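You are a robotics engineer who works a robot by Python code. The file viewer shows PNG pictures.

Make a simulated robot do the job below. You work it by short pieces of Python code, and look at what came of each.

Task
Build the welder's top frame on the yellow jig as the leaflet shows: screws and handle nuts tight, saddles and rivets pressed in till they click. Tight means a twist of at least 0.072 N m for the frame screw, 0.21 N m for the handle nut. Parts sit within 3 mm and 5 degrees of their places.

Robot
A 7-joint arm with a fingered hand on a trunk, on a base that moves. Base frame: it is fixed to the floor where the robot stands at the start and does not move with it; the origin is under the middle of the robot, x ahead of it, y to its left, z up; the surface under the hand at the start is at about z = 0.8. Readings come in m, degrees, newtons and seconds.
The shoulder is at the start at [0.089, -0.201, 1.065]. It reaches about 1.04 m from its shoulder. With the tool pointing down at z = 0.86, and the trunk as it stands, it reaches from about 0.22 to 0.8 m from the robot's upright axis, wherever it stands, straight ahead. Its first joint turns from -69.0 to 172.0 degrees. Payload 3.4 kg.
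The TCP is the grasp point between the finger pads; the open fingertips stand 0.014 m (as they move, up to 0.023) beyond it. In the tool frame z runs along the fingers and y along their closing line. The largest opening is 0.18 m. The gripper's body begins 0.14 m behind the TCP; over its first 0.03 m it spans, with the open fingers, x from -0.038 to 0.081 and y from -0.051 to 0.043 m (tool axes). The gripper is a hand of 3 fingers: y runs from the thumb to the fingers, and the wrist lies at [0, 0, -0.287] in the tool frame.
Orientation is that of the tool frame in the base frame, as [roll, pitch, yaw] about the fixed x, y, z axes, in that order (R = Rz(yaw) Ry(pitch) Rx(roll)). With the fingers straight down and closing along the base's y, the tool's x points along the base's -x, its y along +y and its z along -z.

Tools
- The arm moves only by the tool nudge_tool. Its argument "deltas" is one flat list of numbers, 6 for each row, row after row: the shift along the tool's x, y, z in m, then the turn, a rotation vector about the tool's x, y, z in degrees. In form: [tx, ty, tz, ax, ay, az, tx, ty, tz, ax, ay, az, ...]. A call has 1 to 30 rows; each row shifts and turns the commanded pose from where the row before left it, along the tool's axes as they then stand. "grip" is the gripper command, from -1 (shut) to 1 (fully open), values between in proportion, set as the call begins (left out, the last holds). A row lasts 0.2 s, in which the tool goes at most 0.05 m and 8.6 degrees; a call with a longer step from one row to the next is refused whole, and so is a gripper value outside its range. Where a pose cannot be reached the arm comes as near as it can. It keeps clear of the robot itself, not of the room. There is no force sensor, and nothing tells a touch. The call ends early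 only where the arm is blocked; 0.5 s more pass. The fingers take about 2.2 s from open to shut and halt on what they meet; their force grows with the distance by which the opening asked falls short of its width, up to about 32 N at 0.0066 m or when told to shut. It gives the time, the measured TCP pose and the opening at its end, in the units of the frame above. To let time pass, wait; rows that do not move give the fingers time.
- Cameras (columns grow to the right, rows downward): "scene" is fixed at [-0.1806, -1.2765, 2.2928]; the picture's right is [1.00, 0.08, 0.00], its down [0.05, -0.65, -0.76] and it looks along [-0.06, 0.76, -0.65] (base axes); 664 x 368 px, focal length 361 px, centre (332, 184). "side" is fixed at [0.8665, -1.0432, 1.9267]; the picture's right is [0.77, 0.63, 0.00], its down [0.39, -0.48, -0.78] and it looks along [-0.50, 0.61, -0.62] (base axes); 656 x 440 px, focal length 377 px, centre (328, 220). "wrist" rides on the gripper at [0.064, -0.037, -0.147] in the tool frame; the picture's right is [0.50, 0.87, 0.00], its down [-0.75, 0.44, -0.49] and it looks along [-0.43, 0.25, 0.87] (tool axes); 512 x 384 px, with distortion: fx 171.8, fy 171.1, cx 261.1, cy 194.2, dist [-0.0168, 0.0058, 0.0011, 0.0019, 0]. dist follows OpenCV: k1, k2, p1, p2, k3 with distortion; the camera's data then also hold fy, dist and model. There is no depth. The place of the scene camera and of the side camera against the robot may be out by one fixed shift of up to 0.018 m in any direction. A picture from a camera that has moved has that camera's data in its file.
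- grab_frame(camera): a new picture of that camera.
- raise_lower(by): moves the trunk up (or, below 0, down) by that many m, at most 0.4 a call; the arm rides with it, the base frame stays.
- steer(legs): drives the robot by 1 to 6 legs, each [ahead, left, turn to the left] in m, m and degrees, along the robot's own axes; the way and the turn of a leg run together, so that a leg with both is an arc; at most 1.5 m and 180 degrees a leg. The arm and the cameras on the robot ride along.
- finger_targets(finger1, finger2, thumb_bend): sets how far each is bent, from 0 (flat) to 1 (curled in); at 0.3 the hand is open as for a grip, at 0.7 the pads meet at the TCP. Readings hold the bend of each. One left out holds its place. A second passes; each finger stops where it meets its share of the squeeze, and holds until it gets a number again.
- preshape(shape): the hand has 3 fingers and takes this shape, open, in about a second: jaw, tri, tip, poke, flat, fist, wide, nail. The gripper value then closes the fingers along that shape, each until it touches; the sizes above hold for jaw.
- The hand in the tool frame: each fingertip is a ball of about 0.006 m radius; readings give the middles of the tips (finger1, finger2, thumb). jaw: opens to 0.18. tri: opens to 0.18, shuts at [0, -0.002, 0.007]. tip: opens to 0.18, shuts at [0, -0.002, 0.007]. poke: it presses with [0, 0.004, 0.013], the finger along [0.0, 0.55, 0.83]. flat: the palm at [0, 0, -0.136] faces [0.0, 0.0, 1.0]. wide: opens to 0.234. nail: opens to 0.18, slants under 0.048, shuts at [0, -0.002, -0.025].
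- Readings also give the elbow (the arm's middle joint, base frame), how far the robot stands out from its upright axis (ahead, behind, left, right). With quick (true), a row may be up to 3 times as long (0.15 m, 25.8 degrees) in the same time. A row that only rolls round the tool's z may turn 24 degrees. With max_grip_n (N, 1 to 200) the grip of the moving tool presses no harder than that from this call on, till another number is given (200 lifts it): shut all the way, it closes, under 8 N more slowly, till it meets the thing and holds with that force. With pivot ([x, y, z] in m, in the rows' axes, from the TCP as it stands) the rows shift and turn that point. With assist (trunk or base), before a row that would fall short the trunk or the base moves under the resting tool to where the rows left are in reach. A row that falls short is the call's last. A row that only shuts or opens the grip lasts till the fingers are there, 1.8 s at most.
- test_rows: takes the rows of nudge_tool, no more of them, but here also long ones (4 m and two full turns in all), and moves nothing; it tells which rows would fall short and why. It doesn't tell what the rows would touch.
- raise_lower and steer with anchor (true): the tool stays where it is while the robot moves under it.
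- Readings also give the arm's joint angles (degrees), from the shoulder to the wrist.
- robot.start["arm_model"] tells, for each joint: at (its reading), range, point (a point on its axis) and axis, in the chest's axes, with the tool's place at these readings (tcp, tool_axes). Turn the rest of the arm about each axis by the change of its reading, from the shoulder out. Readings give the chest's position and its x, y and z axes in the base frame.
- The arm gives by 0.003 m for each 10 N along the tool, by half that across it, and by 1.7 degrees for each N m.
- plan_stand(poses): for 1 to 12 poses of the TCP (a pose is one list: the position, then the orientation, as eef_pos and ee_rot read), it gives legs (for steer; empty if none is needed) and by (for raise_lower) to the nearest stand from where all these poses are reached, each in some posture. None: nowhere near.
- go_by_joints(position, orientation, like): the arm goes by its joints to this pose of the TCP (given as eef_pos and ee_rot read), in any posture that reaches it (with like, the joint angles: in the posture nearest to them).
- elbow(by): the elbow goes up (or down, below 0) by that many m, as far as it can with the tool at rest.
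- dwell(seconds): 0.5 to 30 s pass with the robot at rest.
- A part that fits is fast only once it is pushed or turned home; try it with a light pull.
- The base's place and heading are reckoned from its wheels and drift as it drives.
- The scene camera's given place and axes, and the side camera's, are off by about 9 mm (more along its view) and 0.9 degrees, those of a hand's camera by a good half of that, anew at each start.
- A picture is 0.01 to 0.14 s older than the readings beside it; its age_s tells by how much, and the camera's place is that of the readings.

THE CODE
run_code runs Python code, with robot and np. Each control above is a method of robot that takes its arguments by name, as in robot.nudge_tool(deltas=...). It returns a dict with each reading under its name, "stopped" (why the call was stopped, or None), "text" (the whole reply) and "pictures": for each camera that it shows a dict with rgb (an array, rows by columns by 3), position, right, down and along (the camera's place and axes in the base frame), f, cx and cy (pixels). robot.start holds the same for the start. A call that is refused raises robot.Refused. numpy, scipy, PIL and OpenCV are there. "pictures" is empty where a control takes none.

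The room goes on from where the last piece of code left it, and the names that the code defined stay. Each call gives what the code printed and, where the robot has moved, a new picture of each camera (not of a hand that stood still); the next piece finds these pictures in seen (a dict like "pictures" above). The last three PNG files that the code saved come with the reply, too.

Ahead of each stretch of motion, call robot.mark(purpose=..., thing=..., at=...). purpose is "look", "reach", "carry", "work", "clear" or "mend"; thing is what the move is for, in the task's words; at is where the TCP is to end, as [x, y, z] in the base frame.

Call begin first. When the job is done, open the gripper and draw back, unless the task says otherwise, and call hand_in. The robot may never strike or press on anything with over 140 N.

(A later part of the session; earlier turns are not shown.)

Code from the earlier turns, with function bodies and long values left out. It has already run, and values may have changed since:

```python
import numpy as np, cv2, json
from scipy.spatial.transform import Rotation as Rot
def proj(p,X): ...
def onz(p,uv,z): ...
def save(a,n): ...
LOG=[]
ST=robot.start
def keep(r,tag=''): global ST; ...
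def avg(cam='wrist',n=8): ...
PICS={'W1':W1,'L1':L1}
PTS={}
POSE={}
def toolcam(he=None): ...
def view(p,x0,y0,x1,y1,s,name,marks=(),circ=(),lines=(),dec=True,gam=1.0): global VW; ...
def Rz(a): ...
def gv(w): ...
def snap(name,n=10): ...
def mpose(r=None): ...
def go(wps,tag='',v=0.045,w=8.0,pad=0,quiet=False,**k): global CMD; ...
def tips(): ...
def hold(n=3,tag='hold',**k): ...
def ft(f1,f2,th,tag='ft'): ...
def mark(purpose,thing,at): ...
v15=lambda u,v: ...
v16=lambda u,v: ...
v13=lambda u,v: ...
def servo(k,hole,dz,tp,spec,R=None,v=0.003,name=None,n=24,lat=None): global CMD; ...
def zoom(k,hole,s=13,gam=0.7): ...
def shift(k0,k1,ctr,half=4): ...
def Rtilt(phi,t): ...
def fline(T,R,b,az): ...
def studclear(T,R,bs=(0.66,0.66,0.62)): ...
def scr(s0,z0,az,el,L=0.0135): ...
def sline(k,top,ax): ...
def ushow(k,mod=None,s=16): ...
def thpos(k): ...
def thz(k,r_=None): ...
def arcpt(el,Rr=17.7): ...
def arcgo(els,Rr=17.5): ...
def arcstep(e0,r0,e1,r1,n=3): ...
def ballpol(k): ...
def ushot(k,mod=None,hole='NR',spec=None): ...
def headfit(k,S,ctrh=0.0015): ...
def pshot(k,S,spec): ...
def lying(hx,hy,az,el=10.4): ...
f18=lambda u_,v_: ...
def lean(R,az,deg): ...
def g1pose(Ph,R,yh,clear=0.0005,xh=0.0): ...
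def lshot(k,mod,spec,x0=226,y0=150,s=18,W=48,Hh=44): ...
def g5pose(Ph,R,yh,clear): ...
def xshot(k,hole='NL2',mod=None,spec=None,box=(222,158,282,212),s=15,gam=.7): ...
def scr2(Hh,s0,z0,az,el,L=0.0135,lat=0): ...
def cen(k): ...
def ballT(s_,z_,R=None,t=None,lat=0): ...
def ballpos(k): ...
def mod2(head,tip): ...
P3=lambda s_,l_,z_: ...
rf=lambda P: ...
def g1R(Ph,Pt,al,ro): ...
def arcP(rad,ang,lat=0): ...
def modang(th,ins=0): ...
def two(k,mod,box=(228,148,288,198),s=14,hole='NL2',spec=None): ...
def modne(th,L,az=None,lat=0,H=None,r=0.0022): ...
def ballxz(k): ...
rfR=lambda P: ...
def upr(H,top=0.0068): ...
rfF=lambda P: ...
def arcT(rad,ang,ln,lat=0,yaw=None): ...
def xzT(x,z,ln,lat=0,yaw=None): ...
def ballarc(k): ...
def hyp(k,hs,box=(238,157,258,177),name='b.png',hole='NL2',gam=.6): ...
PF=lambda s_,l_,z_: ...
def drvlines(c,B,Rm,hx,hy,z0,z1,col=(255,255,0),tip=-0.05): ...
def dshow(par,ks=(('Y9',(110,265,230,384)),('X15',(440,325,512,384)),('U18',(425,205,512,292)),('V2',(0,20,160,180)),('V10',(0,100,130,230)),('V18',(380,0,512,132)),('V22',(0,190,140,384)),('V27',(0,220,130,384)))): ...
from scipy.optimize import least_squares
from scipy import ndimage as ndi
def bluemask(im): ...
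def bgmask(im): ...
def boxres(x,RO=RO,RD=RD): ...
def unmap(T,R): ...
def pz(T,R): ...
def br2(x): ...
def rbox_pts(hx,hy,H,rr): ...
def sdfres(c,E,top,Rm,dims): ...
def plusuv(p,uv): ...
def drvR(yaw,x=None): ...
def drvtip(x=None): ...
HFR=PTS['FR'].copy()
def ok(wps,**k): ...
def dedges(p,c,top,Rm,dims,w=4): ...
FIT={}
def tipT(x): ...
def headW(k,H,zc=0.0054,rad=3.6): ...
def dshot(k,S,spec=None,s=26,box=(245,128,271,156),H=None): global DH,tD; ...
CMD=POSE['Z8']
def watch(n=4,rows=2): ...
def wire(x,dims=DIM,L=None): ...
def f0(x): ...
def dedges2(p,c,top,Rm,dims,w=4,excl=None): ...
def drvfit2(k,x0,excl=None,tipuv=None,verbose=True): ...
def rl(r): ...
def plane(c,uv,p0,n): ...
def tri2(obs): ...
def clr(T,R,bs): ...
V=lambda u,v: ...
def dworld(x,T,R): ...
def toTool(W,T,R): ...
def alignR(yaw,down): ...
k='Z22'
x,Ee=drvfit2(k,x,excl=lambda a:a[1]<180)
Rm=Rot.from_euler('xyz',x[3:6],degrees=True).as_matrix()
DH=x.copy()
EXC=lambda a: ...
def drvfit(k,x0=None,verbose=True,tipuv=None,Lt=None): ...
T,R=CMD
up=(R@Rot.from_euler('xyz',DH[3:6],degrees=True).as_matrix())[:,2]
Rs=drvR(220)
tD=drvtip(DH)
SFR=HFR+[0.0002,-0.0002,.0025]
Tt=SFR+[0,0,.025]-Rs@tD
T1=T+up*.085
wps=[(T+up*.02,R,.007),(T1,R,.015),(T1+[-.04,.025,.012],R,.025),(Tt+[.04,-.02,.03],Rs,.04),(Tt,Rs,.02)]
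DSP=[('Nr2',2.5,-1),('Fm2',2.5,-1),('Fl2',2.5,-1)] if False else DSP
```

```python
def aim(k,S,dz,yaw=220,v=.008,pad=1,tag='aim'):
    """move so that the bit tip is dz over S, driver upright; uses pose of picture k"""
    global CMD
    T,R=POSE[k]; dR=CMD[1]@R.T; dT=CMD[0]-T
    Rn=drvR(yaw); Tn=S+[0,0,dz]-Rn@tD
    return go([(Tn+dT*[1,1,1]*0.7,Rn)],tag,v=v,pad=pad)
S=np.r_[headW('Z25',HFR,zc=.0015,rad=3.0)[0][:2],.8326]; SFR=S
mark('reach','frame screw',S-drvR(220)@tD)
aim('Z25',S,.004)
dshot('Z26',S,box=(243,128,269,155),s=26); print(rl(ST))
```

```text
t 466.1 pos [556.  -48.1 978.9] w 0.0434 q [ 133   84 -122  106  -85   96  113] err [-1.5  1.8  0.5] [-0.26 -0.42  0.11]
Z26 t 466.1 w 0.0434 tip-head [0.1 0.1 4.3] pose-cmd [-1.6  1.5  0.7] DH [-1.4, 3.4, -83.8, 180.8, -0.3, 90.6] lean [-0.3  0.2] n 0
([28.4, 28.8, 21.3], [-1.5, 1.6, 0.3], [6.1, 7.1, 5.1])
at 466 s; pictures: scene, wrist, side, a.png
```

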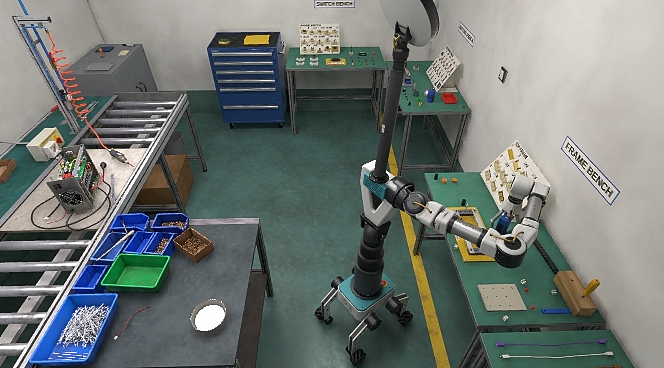

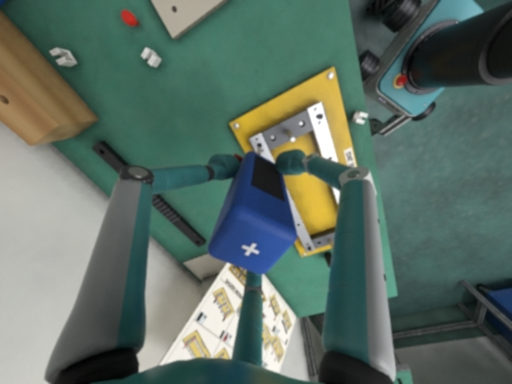

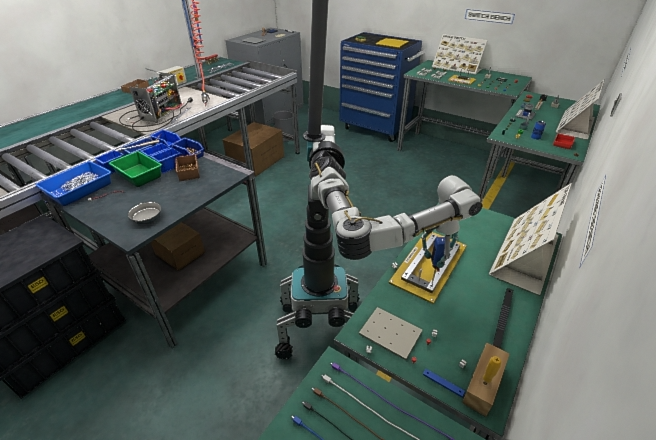

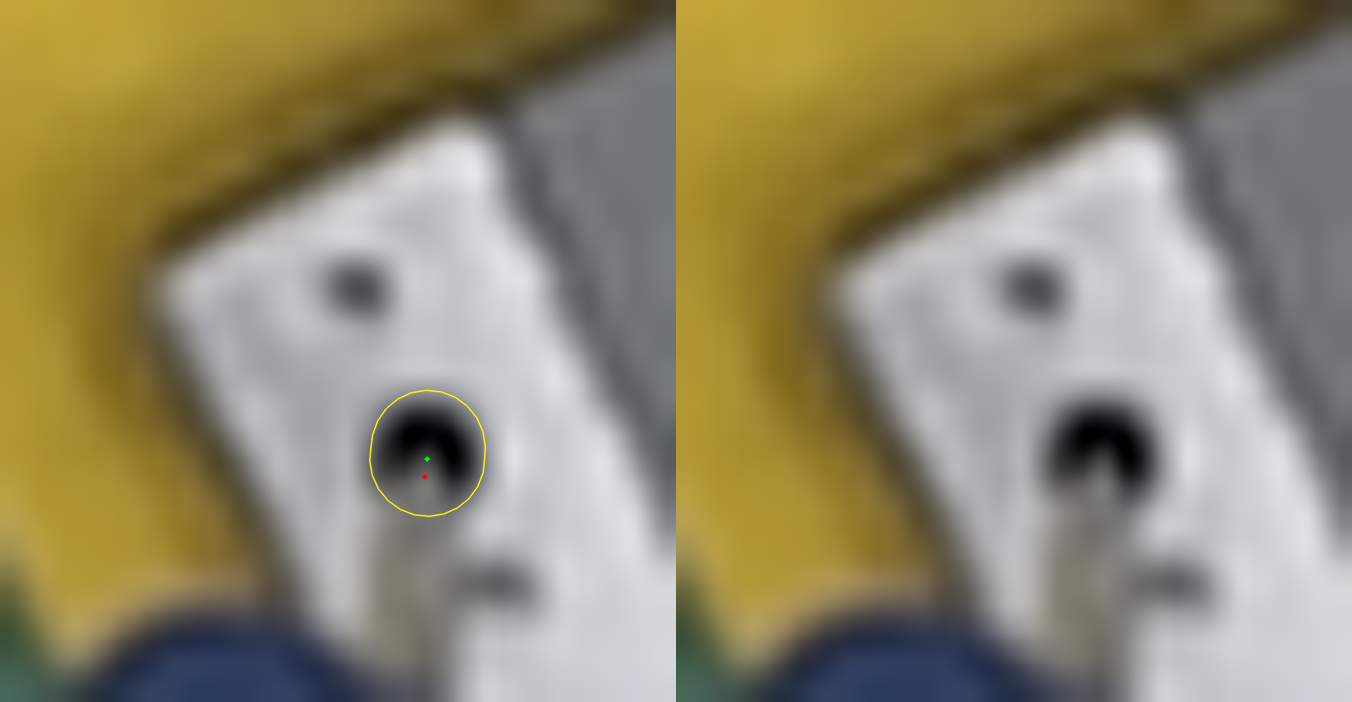

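```python
T,R=CMD
mark('work','frame screw',T-[0,0,.013])
go([(T-[0,0,.006],R,.003),(T-[0,0,.0105],R,.002)],'Z27',pad=1)
dshot('Z27',S,box=(243,128,269,155),s=26); print(rl(ST))
```

```text
t 467.7 pos [556.5 -48.7 968.6] w 0.0434 q [ 132   84 -122  106  -86   94  113] err [-1.   1.2  0.7] [-0.19 -0.5   0.01]
Z27 t 467.7 w 0.0434 tip-head [ 0.6  0.7 -6.2] pose-cmd [-1.   0.6  0.7] DH [-1.0, 2.0, -83.8, 180.5, 0.3, 90.1] lean [-0.2 -0.5] n 1
([28.4, 29.5, 22.7], [-1.5, 2.3, -0.8], [6.1, 6.7, 5.1])
at 468 s; pictures: scene, wrist, side, a.png
```

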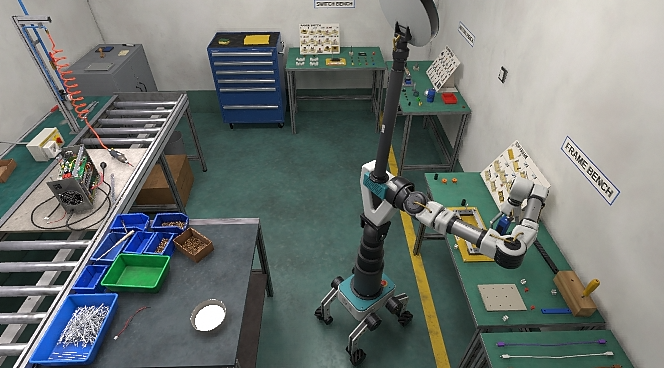

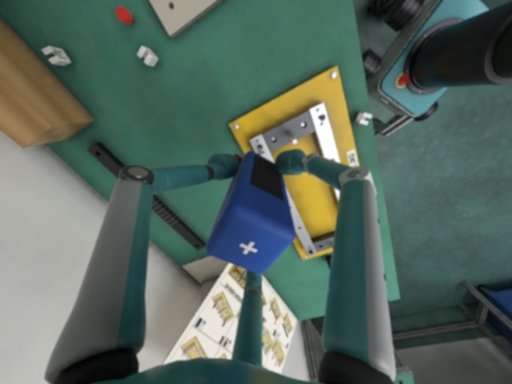

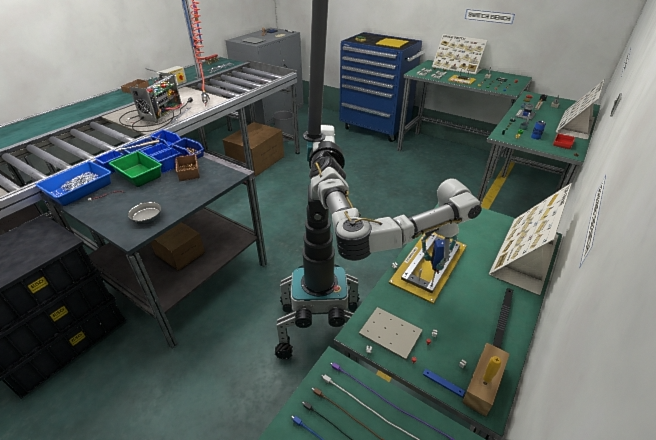

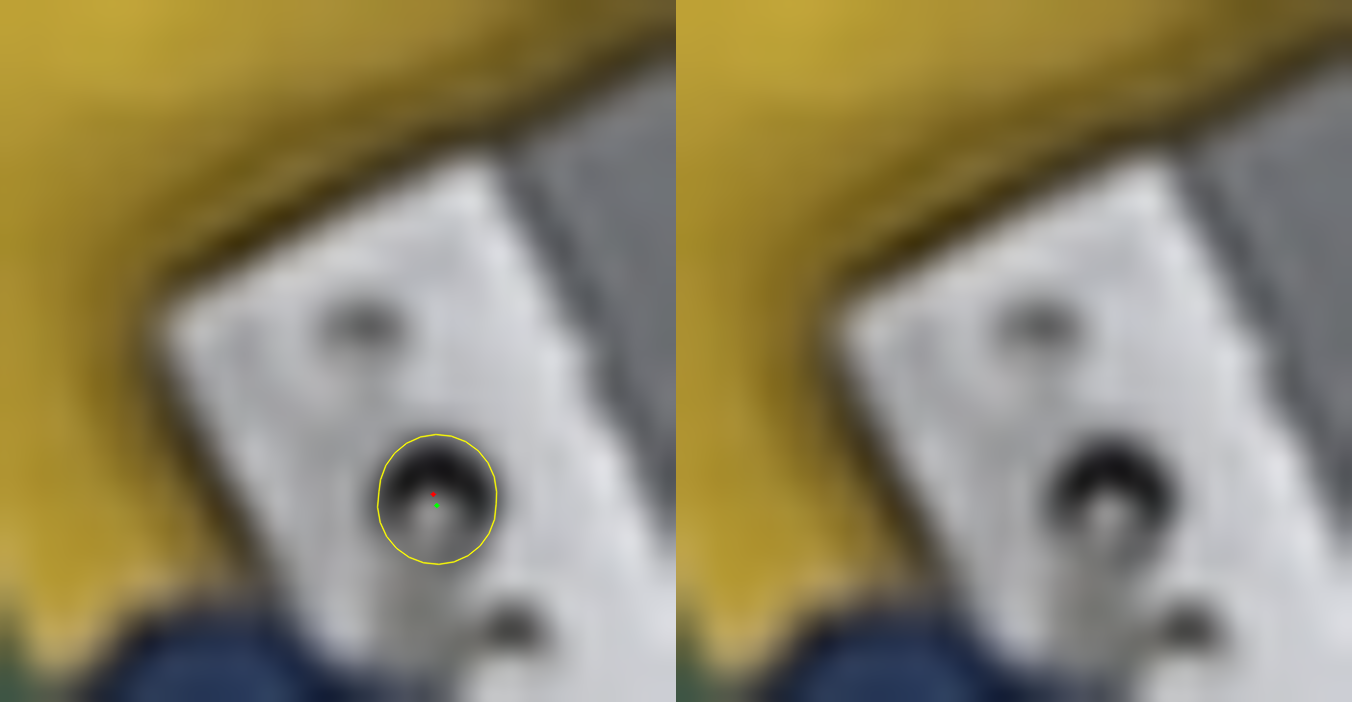

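```python
def step(dz,n=1):
    global CMD
    T,R=CMD; d=R.T@np.array([0,0,dz])/n; r=keep(robot.nudge_tool(deltas=(list(d)+[0,0,0])*n),'st'); CMD=(T+[0,0,dz],R)
    Tm,Rm=mpose(); rad,lat,zz=rl(r); o=dict(t=r['time'],z=Tm[2]*1e3,e=(Tm-CMD[0])[2]*1e3,lat=(lat[0]+lat[1])/2,w=r['gripper_width']*1e3,yaw=np.degrees(Rot.from_matrix(Rm@R.T).as_rotvec()[2]))
    print('t %.1f z %.1f e %.1f lat %s rad %s w %.1f yaw %.2f xy'%(o['t'],o['z'],o['e'],lat[:2],rad,o['w'],o['yaw']),np.round((Tm-CMD[0])[:2]*1e3,1)); return o
w0=ST['gripper_width']*1e3; n=0
for i in range(8):
    e=(mpose()[0]-CMD[0])[2]*1e3
    o=step(-np.clip(4.4-e,0,2.0)*1e-3)
    if o['e']>3.8: n+=1
    if abs(o['lat'])>6 or abs(o['w']-w0)>2.5 or n>=3: break
o=step(+(o['e']-0.8)*1e-3+.001)
dshot('Z28',S,box=(243,128,269,155),s=26); print(rl(ST))
```

```text
t 468.1 z 968.3 e 2.4 lat [-1.5, 2.3] rad [28.4, 29.5, 22.7] w 43.4 yaw 0.21 xy [-0.6  1.2]
t 468.9 z 967.6 e 3.7 lat [-1.5, 1.9] rad [28.4, 27.7, 22.7] w 43.8 yaw 0.21 xy [-0.5  1. ]
t 469.8 z 966.2 e 3.0 lat [-0.7, 2.5] rad [28.7, 27.4, 22.7] w 44.6 yaw 0.31 xy [-0.9  0.5]
t 470.7 z 965.5 e 3.7 lat [1.0, 3.7] rad [28.3, 27.8, 21.1] w 44.2 yaw 0.12 xy [-0.9  1.2]
t 471.6 z 965.1 e 4.0 lat [-0.3, 1.9] rad [28.5, 26.9, 20.1] w 44.2 yaw 0.12 xy [-1.3  1.6]
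t 472.4 z 965.1 e 4.4 lat [2.6, -7.7] rad [24.8, 25.7, 18.8] w 40.9 yaw 0.12 xy [-2.7  0.8]
t 473.3 z 963.8 e 3.1 lat [4.5, -0.8] rad [23.6, 29.4, 17.3] w 41.2 yaw 0.02 xy [-1.2 -0.1]
t 474.2 z 963.6 e 4.2 lat [6.2, 2.6] rad [22.1, 30.6, 17.3] w 41.2 yaw 0.12 xy [-0.7  0.4]
t 475.1 z 962.9 e -0.9 lat [3.6, -3.6] rad [27.1, 26.3, 15.7] w 39.2 yaw -0.18 xy [-1.4  0.6]
Z28 t 475.1 w 0.0392 tip-head [ 89.9 150.6  92.3] pose-cmd [-1.1  0.6 -0.1] DH [7.5, 8.8, -94.9, 157.6, 49.5, 134.9] lean [-25.4 -38.6] n 0
([27.1, 26.3, 15.7], [3.6, -3.6, -0.4], [6.3, 6.1, 3.4])
at 475 s; pictures: scene, wrist, side, a.png
```

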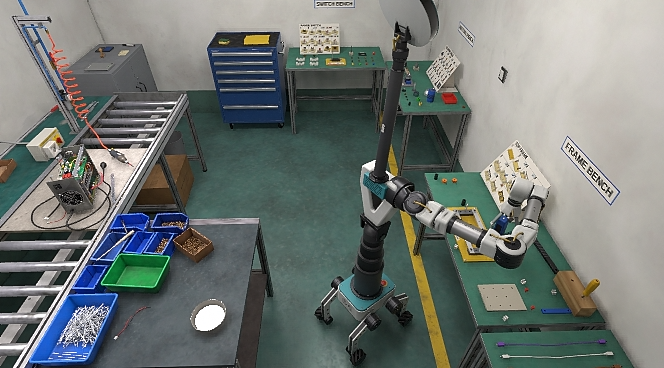

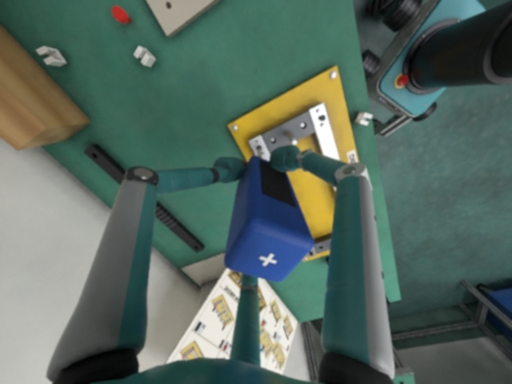

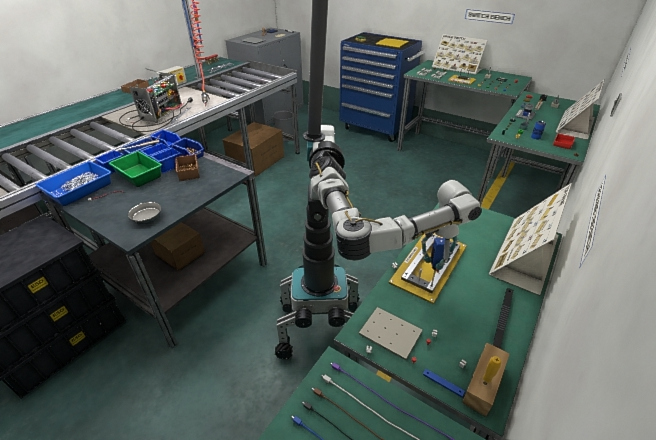

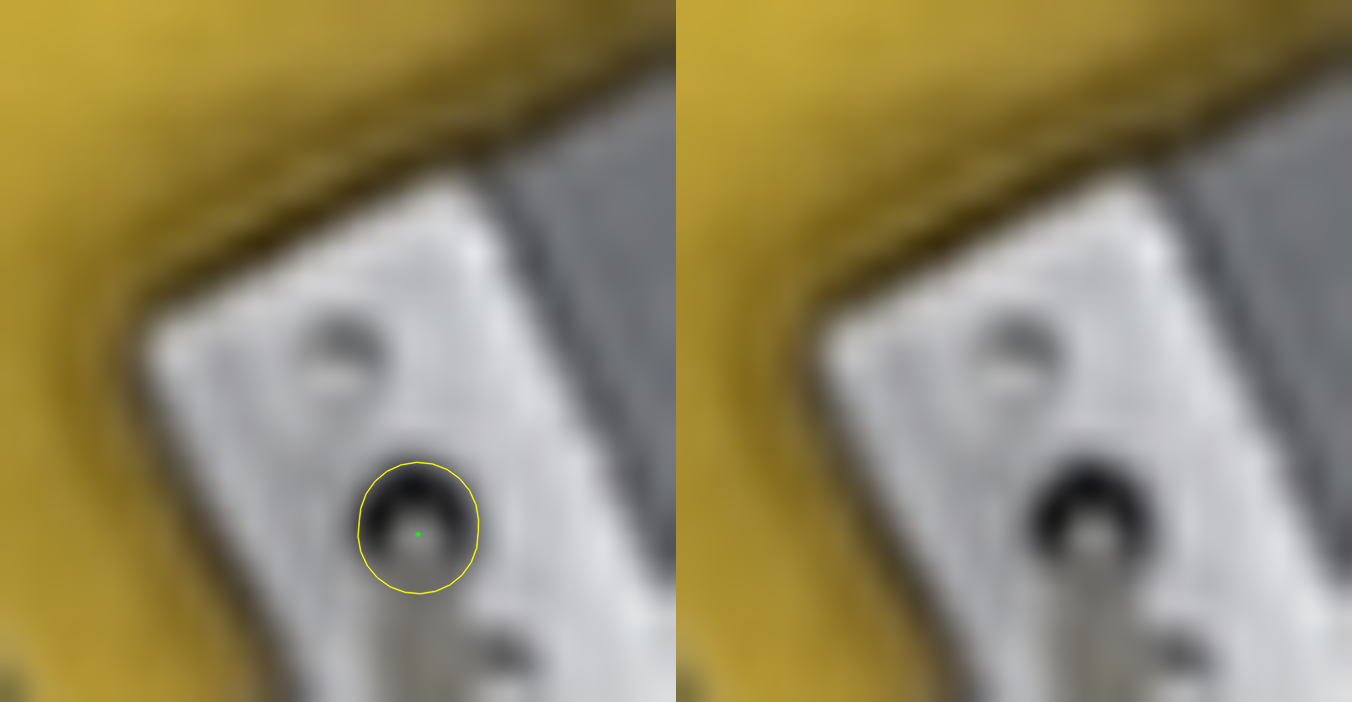

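```python
k='Z28'; c=toolcam()
save(np.hstack([view(PICS[k],190,110,340,295,5,None,gam=.7),view(PICS['Z27'],190,110,340,295,5,None,gam=.7,lines=[(proj(c,w),(255,255,0)) for w in wire(FIT['Z27'])])]),'a.png')
print(ST['text'][:400])
```

```text
time: 475.1
eef_pos: [0.5561, -0.0558, 0.9628]
ee_rot: [179.7, 0.4, -140.3]
gripper_width: 0.0392
shape: jaw
bend: [0.61, 0.61, 0.63]
fingertips: [[0.0253, 0.0104, 0.0063], [-0.0246, 0.01, 0.0061], [0.0004, -0.0157, 0.0034]]
joint angles: [131.2, 84.1, -121.7, 105.4, -85.4, 93.9, 112.6]
elbow: [0.4119, -0.3855, 1.2248]
joints allow a turn about the tool's z of: [60.0, -280.0]
trunk travel left (do
at 475 s; pictures: a.png
```

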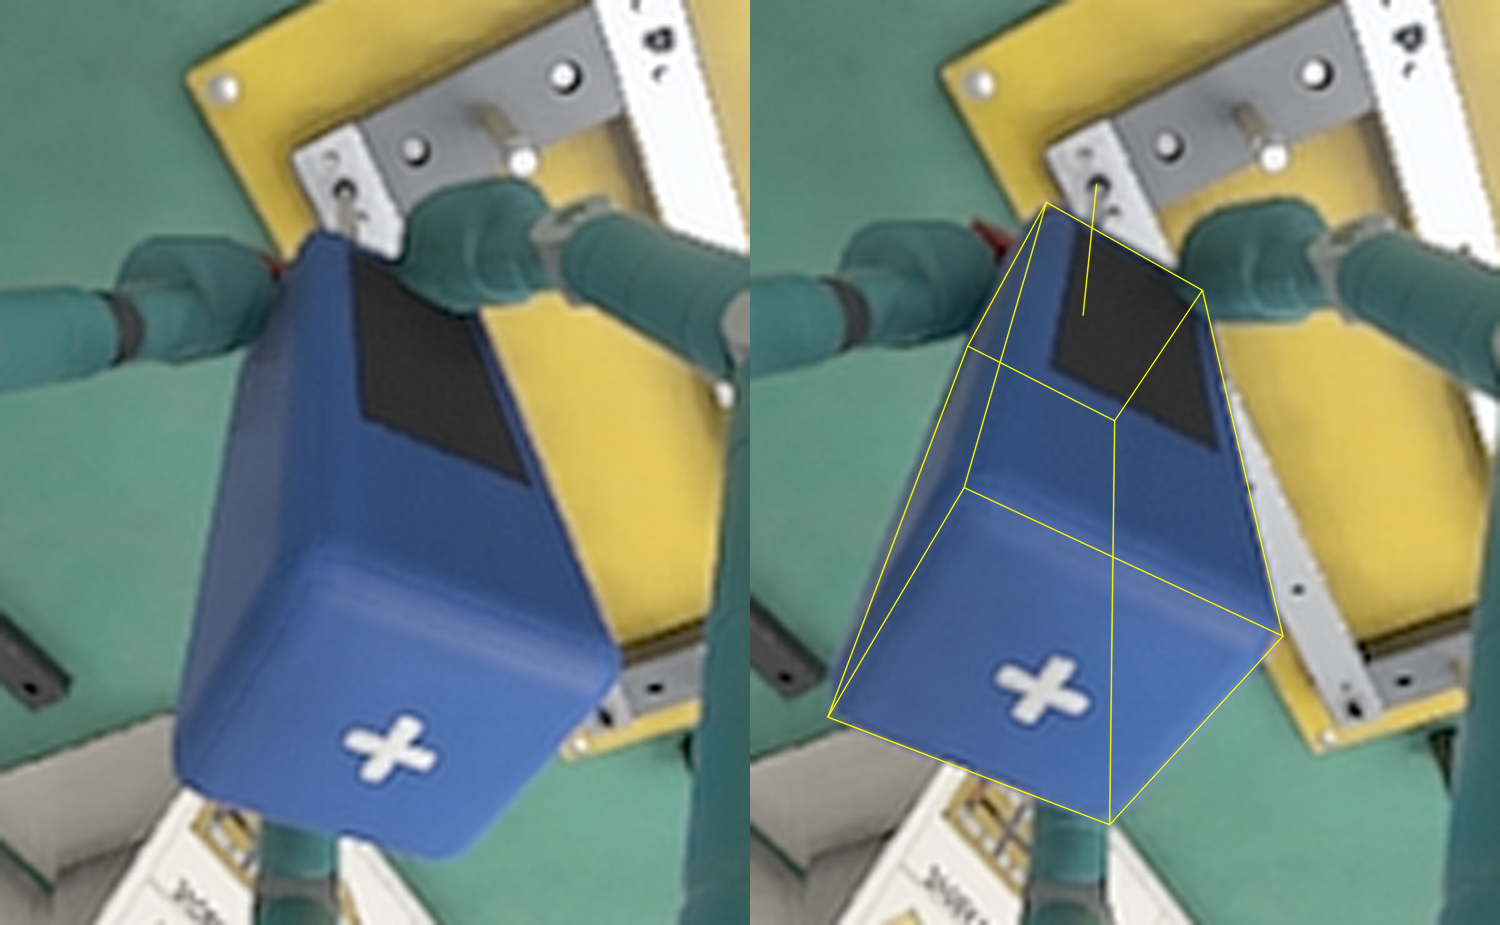

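```python
def drvinit(k,x0):
    c=toolcam(); p=PICS[k]; im=p['f32']; m=(im[215:290,200:320].min(2)>150)
    blue=(im[...,2]>im[...,0]*1.5)&(im[...,2]>im[...,1]*1.3); fill=ndi.binary_fill_holes(blue); mm=fill&(im.min(2)>150); mm[:215]=0
    lab,n=ndi.label(mm); i=np.argmax(np.bincount(lab.ravel())[1:])+1; v,u=ndi.center_of_mass(lab==i)
    x=np.array(x0,float); P=onz(c,np.array([u,v]),x[2]*1e-3); tp=drvtip(x); ax=(P-tp)/np.linalg.norm(P-tp)
    Rm=Rot.from_euler('xyz',x[3:6],degrees=True).as_matrix(); cr=np.cross(Rm[:,2],ax); Rm=Rot.from_rotvec(cr).as_matrix()@Rm
    return np.r_[P*1e3,Rot.from_matrix(Rm).as_euler('xyz',degrees=True)]
def drvfit(k,x0=None,verbose=True,tipuv=None,Lt=None):
    x=drvinit(k,DH if x0 is None else x0)
    for i in range(2): x=drvfit2(k,x,excl=EXC,tipuv=tipuv,verbose=verbose and i==1)[0]
    return x
x0=FIT['Z27'].copy(); x0[2]-=4
x=drvfit(k,x0); DH=x.copy(); FIT[k]=x; tD=tipT(DH)
Rm=Rot.from_euler('xyz',x[3:6],degrees=True).as_matrix(); ctr=x[:3]-Rm[:,2]*(6-x[2]); print('centre at tips',ctr)
print('tips in body',np.round((np.array(ST['fingertips'])*1e3-x[:3])@Rm,1))
T,R=POSE[k]; print(np.round((T+R@drvtip(x)-S)*1e3,1))
save(view(PICS[k],190,110,340,295,5,None,gam=.7,lines=[(proj(c,w),(255,255,0)) for w in wire(x)]),'a.png')
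for kk,tt in [('Z26',[[23.9, 15.5, 6.1], [-24.1, 15.8, 7.1], [-0.3, -21.3, 5.1]]),('Z22',[[24.9, 14.2, 6.9], [-24.3, 13.4, 5.6], [0.3, -26.1, 4.8]])]:
    xx=FIT.get(kk,np.array([-0.7, -1.3, -85.0, 180.7, -0.1, 90.3])); Rm=Rot.from_euler('xyz',xx[3:6],degrees=True).as_matrix(); print(kk,np.round((np.array(tt)-xx[:3])@Rm,1).tolist())
xx=FIT['Z14']; Rm=Rot.from_euler('xyz',xx[3:6],degrees=True).as_matrix(); print('Z14',np.round((np.array([r for t,r in LOG if t=='Z14'][-1]['fingertips'])*1e3-xx[:3])@Rm,1).tolist())
```

```text
Z28 [-0.4, 13.7, -86.9, -179.6, -2.7, 86.6] 85 [0.07 0.28] axis [ 0.0042 -0.0481  0.9988] tip [  0.6   2.8 138.8] [258.4  146.88]
centre at tips [0.02419579 9.24494788 5.89139973]
tips in body [[  2.7  25.2 -93.4]
 [ -0.7 -24.6 -93. ]
 [-25.    1.8 -91.7]]
[ 0.4 -0.1 -7.7]
Z26 [[12.3, 24.2, -90.2], [13.1, -23.8, -90.5], [-24.2, -0.4, -89.0]]
Z22 [[15.5, 24.6, -92.2], [15.0, -24.6, -90.3], [-24.6, -0.2, -89.8]]
Z14 [[1.1, 23.5, -91.6], [22.3, -21.5, -89.1], [-24.3, -7.5, -91.1]]
at 475 s; pictures: a.png
```

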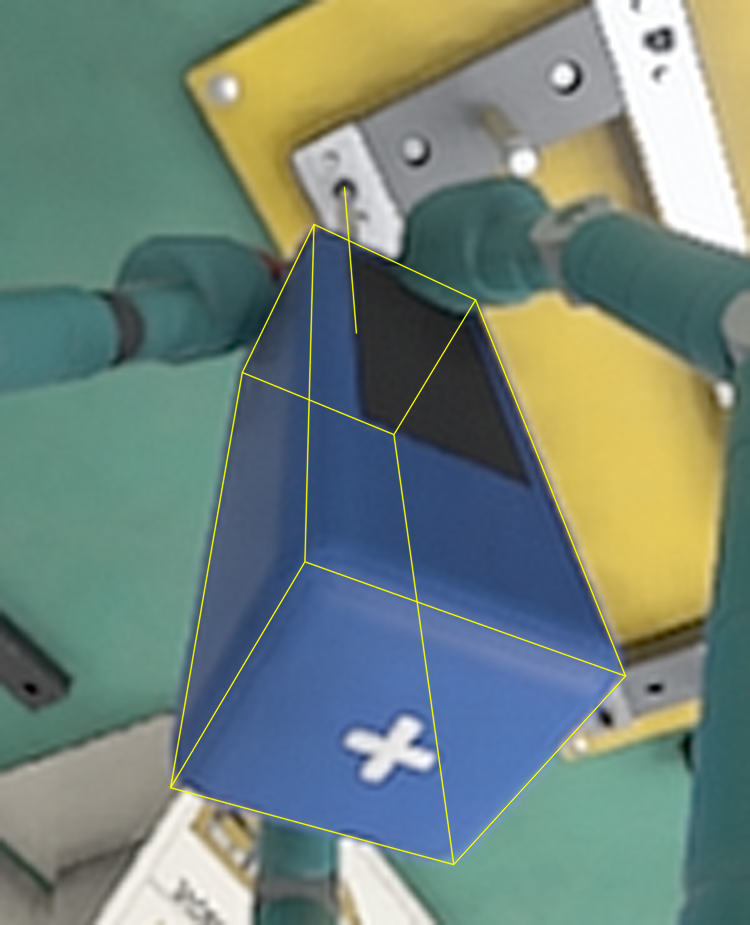

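```python
mark('work','cordless driver',CMD[0])
ft(0.68,0.68,0.67); print(rl(ST))
hold(2); print(rl(ST),ST['bend'])
def dstate(k):
    x=FIT[k]; Rm=Rot.from_euler('xyz',x[3:6],degrees=True).as_matrix(); print('tips in body',np.round((np.array(ST['fingertips'])*1e3-x[:3])@Rm,1).tolist(),rl(ST)[:2])
dshot('Z29',S,box=(243,128,269,155),s=26); dstate('Z29')
```

```text
t 476.0 None w 0.0185 bend [0.61, 0.58, 0.68] tips [[22.8, 11.8, 12.1], [-26.7, 16.5, 13.0], [-0.3, -12.9, 8.0]] err [-0.7  1.5  4.7]
([25.6, 31.4, 12.9], [1.2, 0.9, 0.3], [12.1, 13.0, 8.0])
t 477.0 w 0.0215 tips [[21.2, 17.4, 11.6], [-28.2, 10.5, 13.1], [0.2, -12.3, 7.1]] err [-0.7  0.6  3.4]
([27.1, 29.7, 12.3], [-4.5, -5.0, -0.2], [11.6, 13.1, 7.1]) [0.6, 0.59, 0.67]
Traceback (most recent call last):
  File "code304", line 6, in <module>
    dshot('Z29',S,box=(243,128,269,155),s=26); dstate('Z29')
    ~~~~~^^^^^^^^^^^^^^^^^^^^^^^^^^^^^^^^^^^^
  File "code273", line 10, in dshot
    snap(k,32); auto(k,spec or DSP,quiet=True); jiglines(k); bundle(verbose=False); DH=drvfit(k,Lt=LT,verbose=False); FIT[k]=DH; tD=tipT(DH); T,R=POSE[k]; c=cam(k)
                                                                                       ~~~~~~^^^^^^^^^^^^^^^^^^^^^^^
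  File "code303", line 9, in drvfit
    x=drvinit(k,DH if x0 is None else x0)
  File "code303", line 4, in drvinit
    lab,n=ndi.label(mm); i=np.argmax(np.bincount(lab.ravel())[1:])+1; v,u=ndi.center_of_mass(lab==i)
                           ~~~~~~~~~^^^^^^^^^^^^^^^^^^^^^^^^^^^^^^
ValueError: attempt to get argmax of an empty sequence
at 478 s; pictures: scene, wrist, side
```

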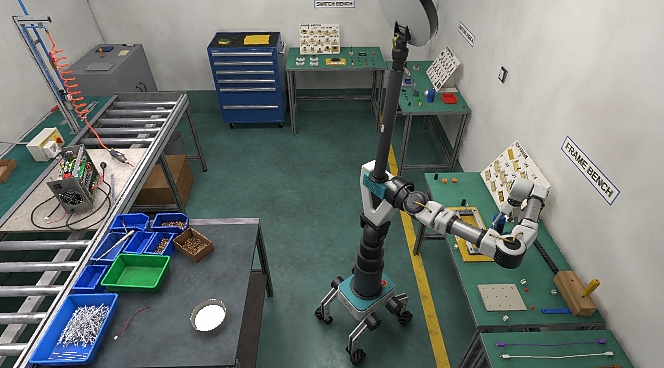

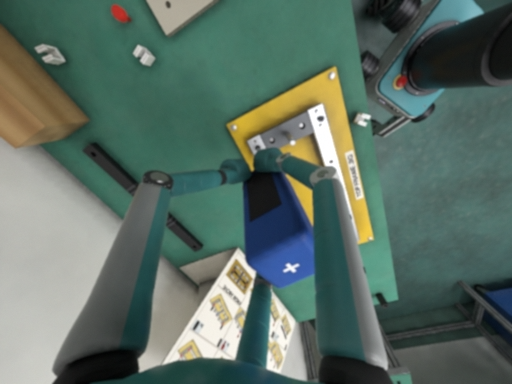

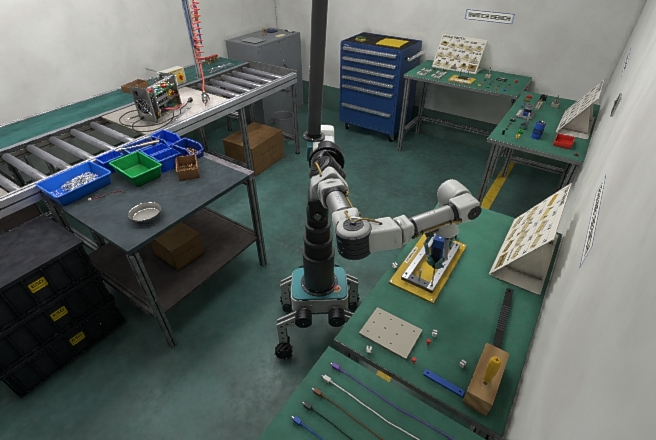

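```python
k='Z29'; p2=avg('wrist',12); print(p2['st']['text'],p2['st'].get('taken'))
save(np.hstack([view(PICS[k],190,110,350,320,5,None,gam=.7),view(p2,190,110,350,320,5,None,gam=.7)]),'a.png')
sd=avg('side',16); sc=avg('scene',16)
save(np.hstack([view(sd,405,215,470,300,10,None,dec=False),view(sc,470,180,535,265,10,None,dec=False)]),'b.png')
```

```text
taken
at 479 s; pictures: a.png, b.png
```

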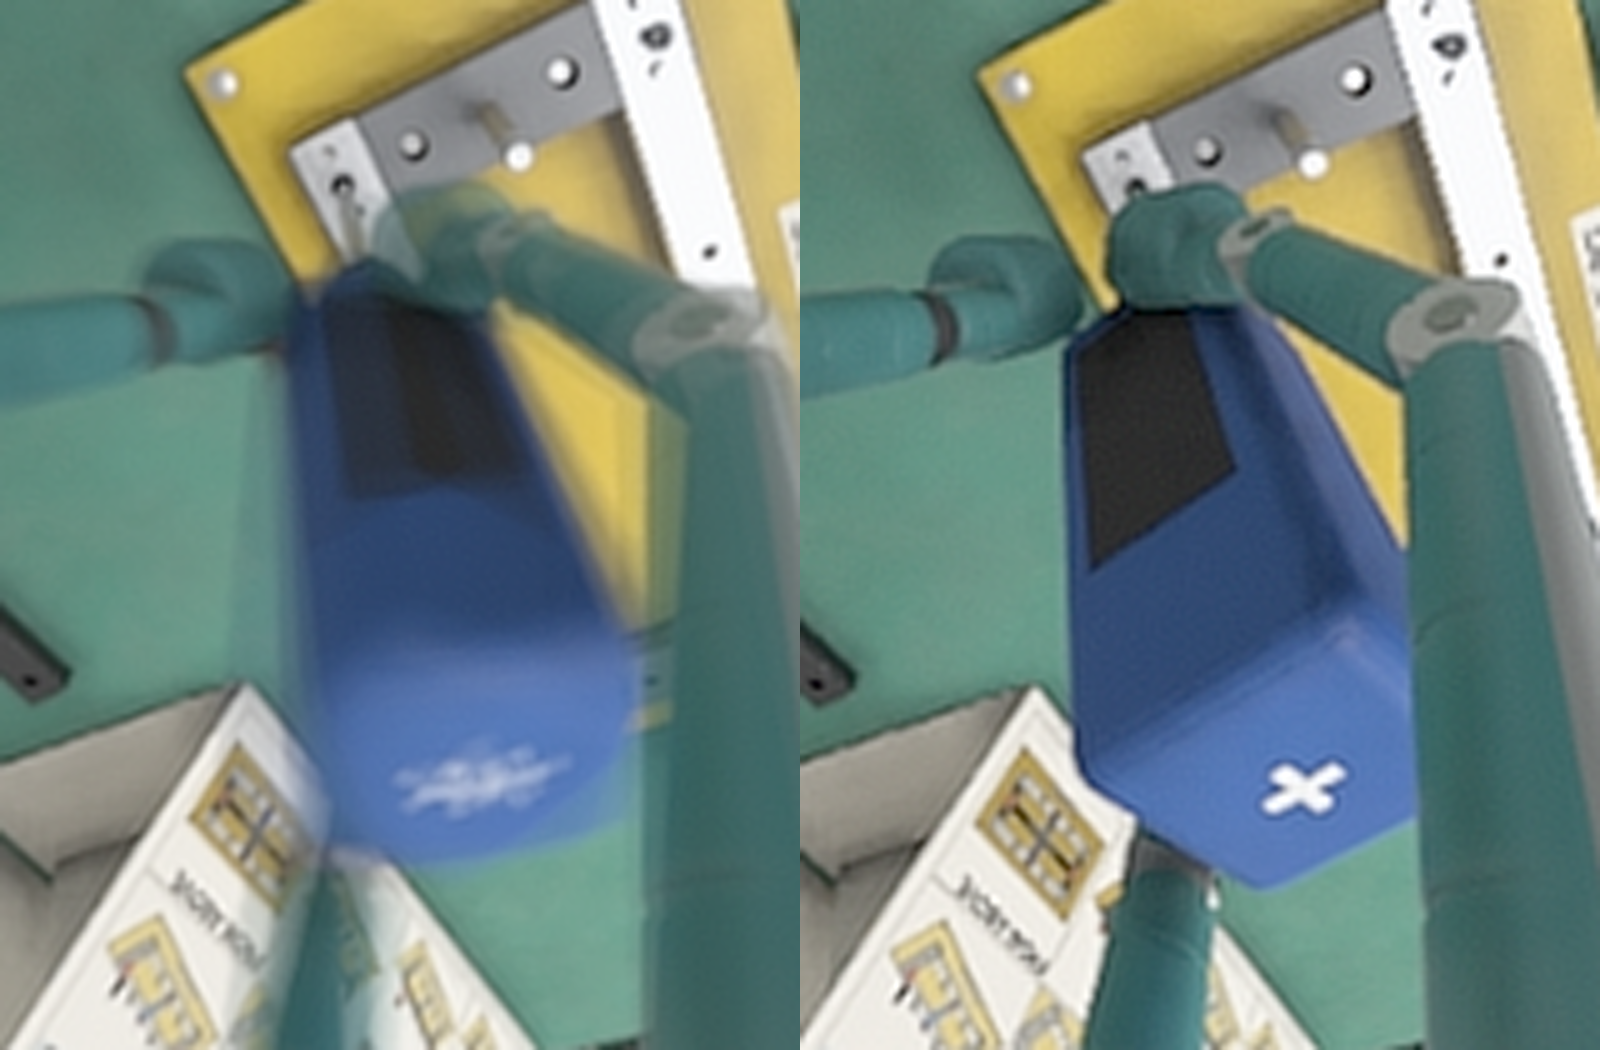

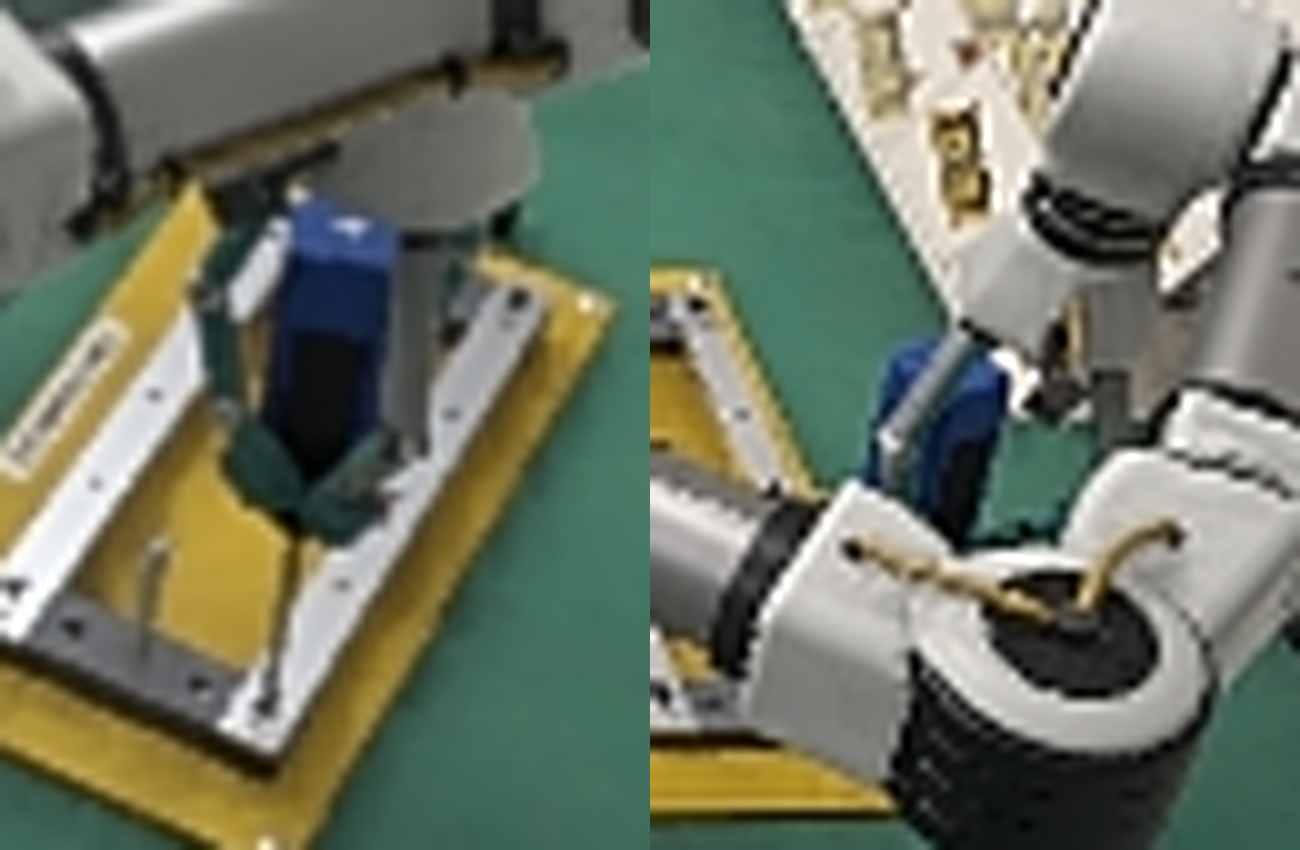

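```python
f1=robot.grab_frame(camera='wrist'); f2=robot.grab_frame(camera='wrist')
print({k:v for k,v in f2['pictures']['wrist'].items() if k not in('rgb',)})
g=lambda im:cv2.GaussianBlur(im.astype(np.float32),(0,0),2)
print(np.abs(g(f1['pictures']['wrist']['rgb'])-g(p2['rgb'])).max(),np.abs(g(f2['pictures']['wrist']['rgb'])-g(f1['pictures']['wrist']['rgb'])).max())
save(np.hstack([view(p2,190,110,350,320,5,None,gam=.7),view(f2['pictures']['wrist'],190,110,350,320,5,None,gam=.7,dec=False)]),'a.png')
```

```text
{'position': array([ 0.5308, -0.1268,  1.1116]), 'right': array([-0.9423,  0.3349,  0.0018]), 'down': array([0.2903, 0.8144, 0.5024]), 'along': array([ 0.1669,  0.4739, -0.8646]), 'f': 171.8, 'cx': 261.1, 'cy': 194.2, 'fy': 171.1, 'dist': array([-0.0168,  0.0058,  0.0011,  0.0019,  0.    ]), 'model': 'radial', 'age_s': 0.049}
6.080017 10.191437
at 479 s; pictures: a.png
```

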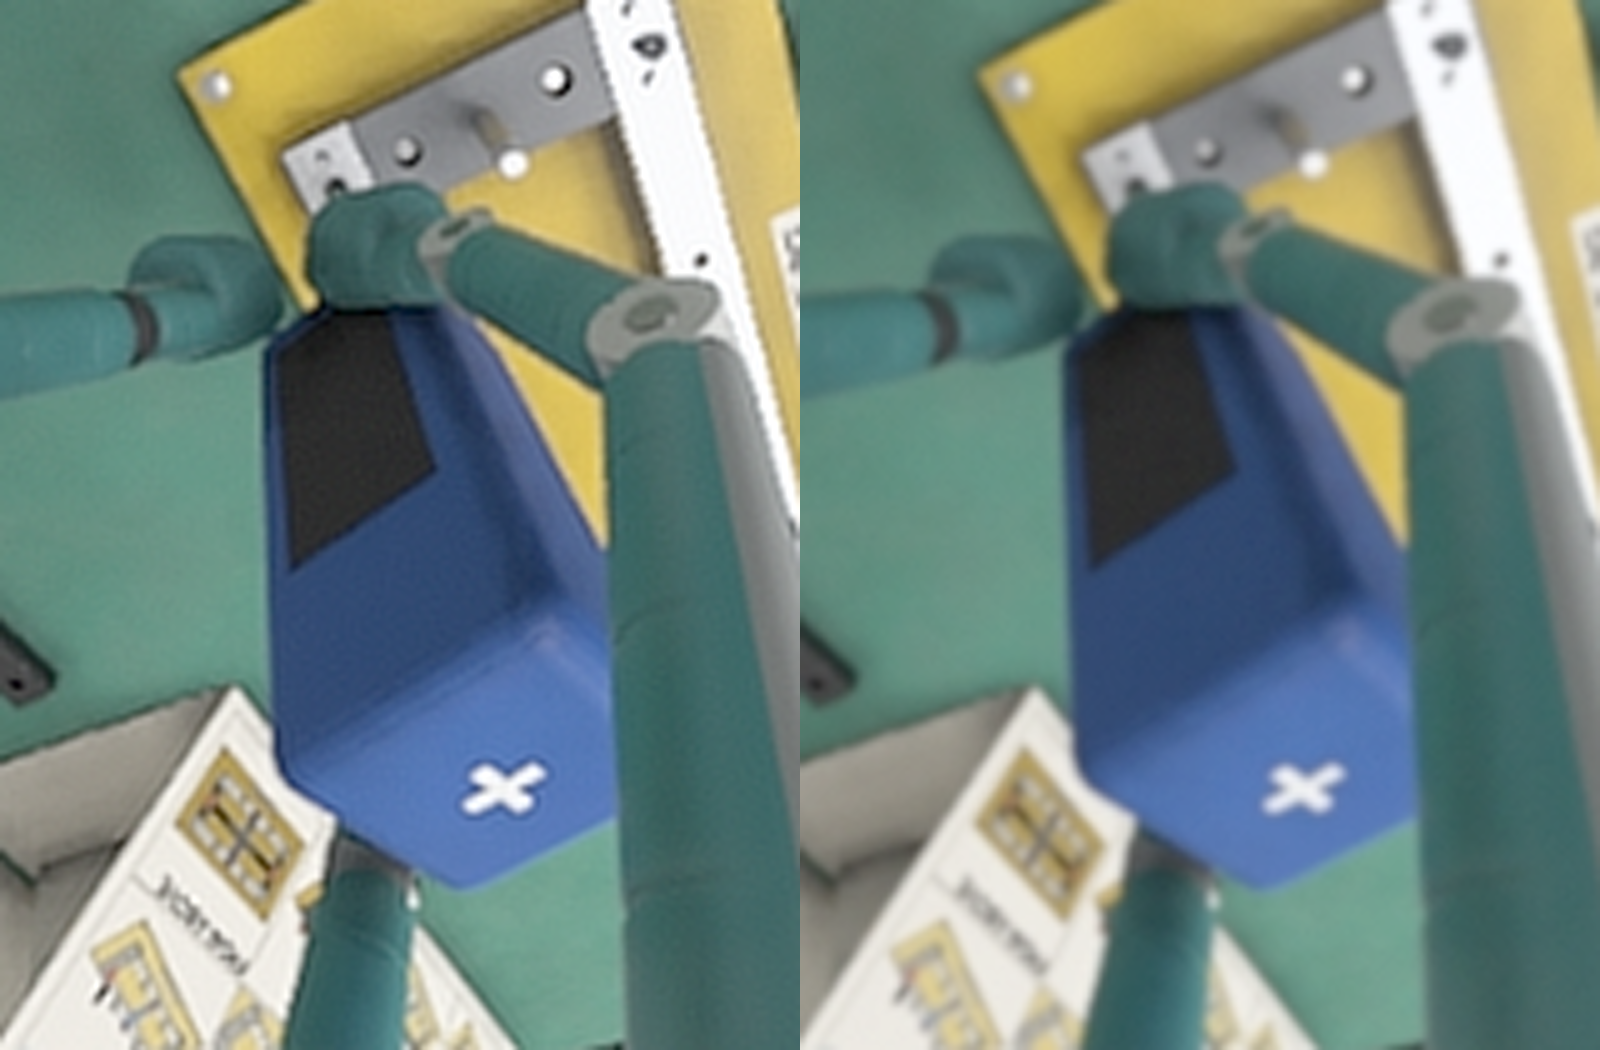

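```python
k='Z30'; snap(k,16); c=toolcam()
V=lambda u,v:np.array([190+(u+.5)/5-.5,110+(v+.5)/5-.5])
obs=np.array([V(540,618),V(270,772),V(460,893)])
def f0(x):
    w=wire(x); r=[(proj(c,w[2+i][0])-obs[i])*.5 for i in range(3)]
    r.append(proj(c,x[:3]*1e-3)-V(503,788)); r.append(proj(c,w[6][-1])-V(337,188))
    return np.concatenate(r)
best=min((least_squares(f0,np.r_[-5,18,-85,180,0,y]) for y in range(0,360,45)),key=lambda f:f.cost); x=best.x; print(np.round(x,1),np.round(best.fun,1))
x,Ee=drvfit2(k,x,excl=lambda a:a[1]<178 or a[0]>309 or (a[1]>268 and 252<a[0]<276),tipuv=V(337,188))
FIT[k]=x; DH=x.copy()
keep(robot.dwell(seconds=0.5)); print(ST['time'],ST['gripper_width'],ST['bend'],tips(),np.round((mpose()[0]-CMD[0])*1e3,1)); dstate(k)
T,R=mpose(); print('tip-head',np.round((T+R@drvtip(x)-S)*1e3,1),np.round(dworld(x,T,R),1).tolist())
Rm=Rot.from_euler('xyz',x[3:6],degrees=True).as_matrix(); print('centre at tips',x[:3]-Rm[:,2]*(9-x[2]))
save(view(PICS[k],190,110,350,320,5,None,gam=.7,lines=[(proj(c,w),(255,255,0)) for w in wire(x)],marks=[(e,(255,0,0)) for e in Ee]+[(proj(c,np.array(t)),(0,255,255)) for t in ST['fingertips']]),'a.png')
```

```text
[ -2.3  30.1 -84.4 186.9  -2.3  20.3] [ 0.5 -0.4  0.4  1.  -0.   0.  -0.6 -0.3  0.1 -0. ]
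Z30 [-1.1, 29.3, -85.7, 186.7, -2.8, 22.7] 59 [0.06 0.21] axis [ 2.000e-04 -1.254e-01  9.921e-01] tip [ -1.1   1.  138.5] [256.96 147.22]
479.4 0.0057 [0.66, 0.55, 0.67] [[15.0, -0.1, 11.7], [-27.6, 30.8, 15.5], [-0.1, -13.5, 8.6]] [-0.6  1.3  0.3]
tips in body [[8.2, 21.9, -100.3], [-18.9, -23.3, -100.2], [-11.0, 28.7, -98.9]] ([12.9, 39.3, 13.5], [7.6, 12.9, 0.1])
tip-head [ 3.8  0.4 -7. ] [538.2, -26.3, 1049.9, 6.2, 3.4, -162.8]
centre at tips [-1.09934565 17.46324361  8.25217216]
at 479 s; pictures: scene, wrist, side, a.png
```

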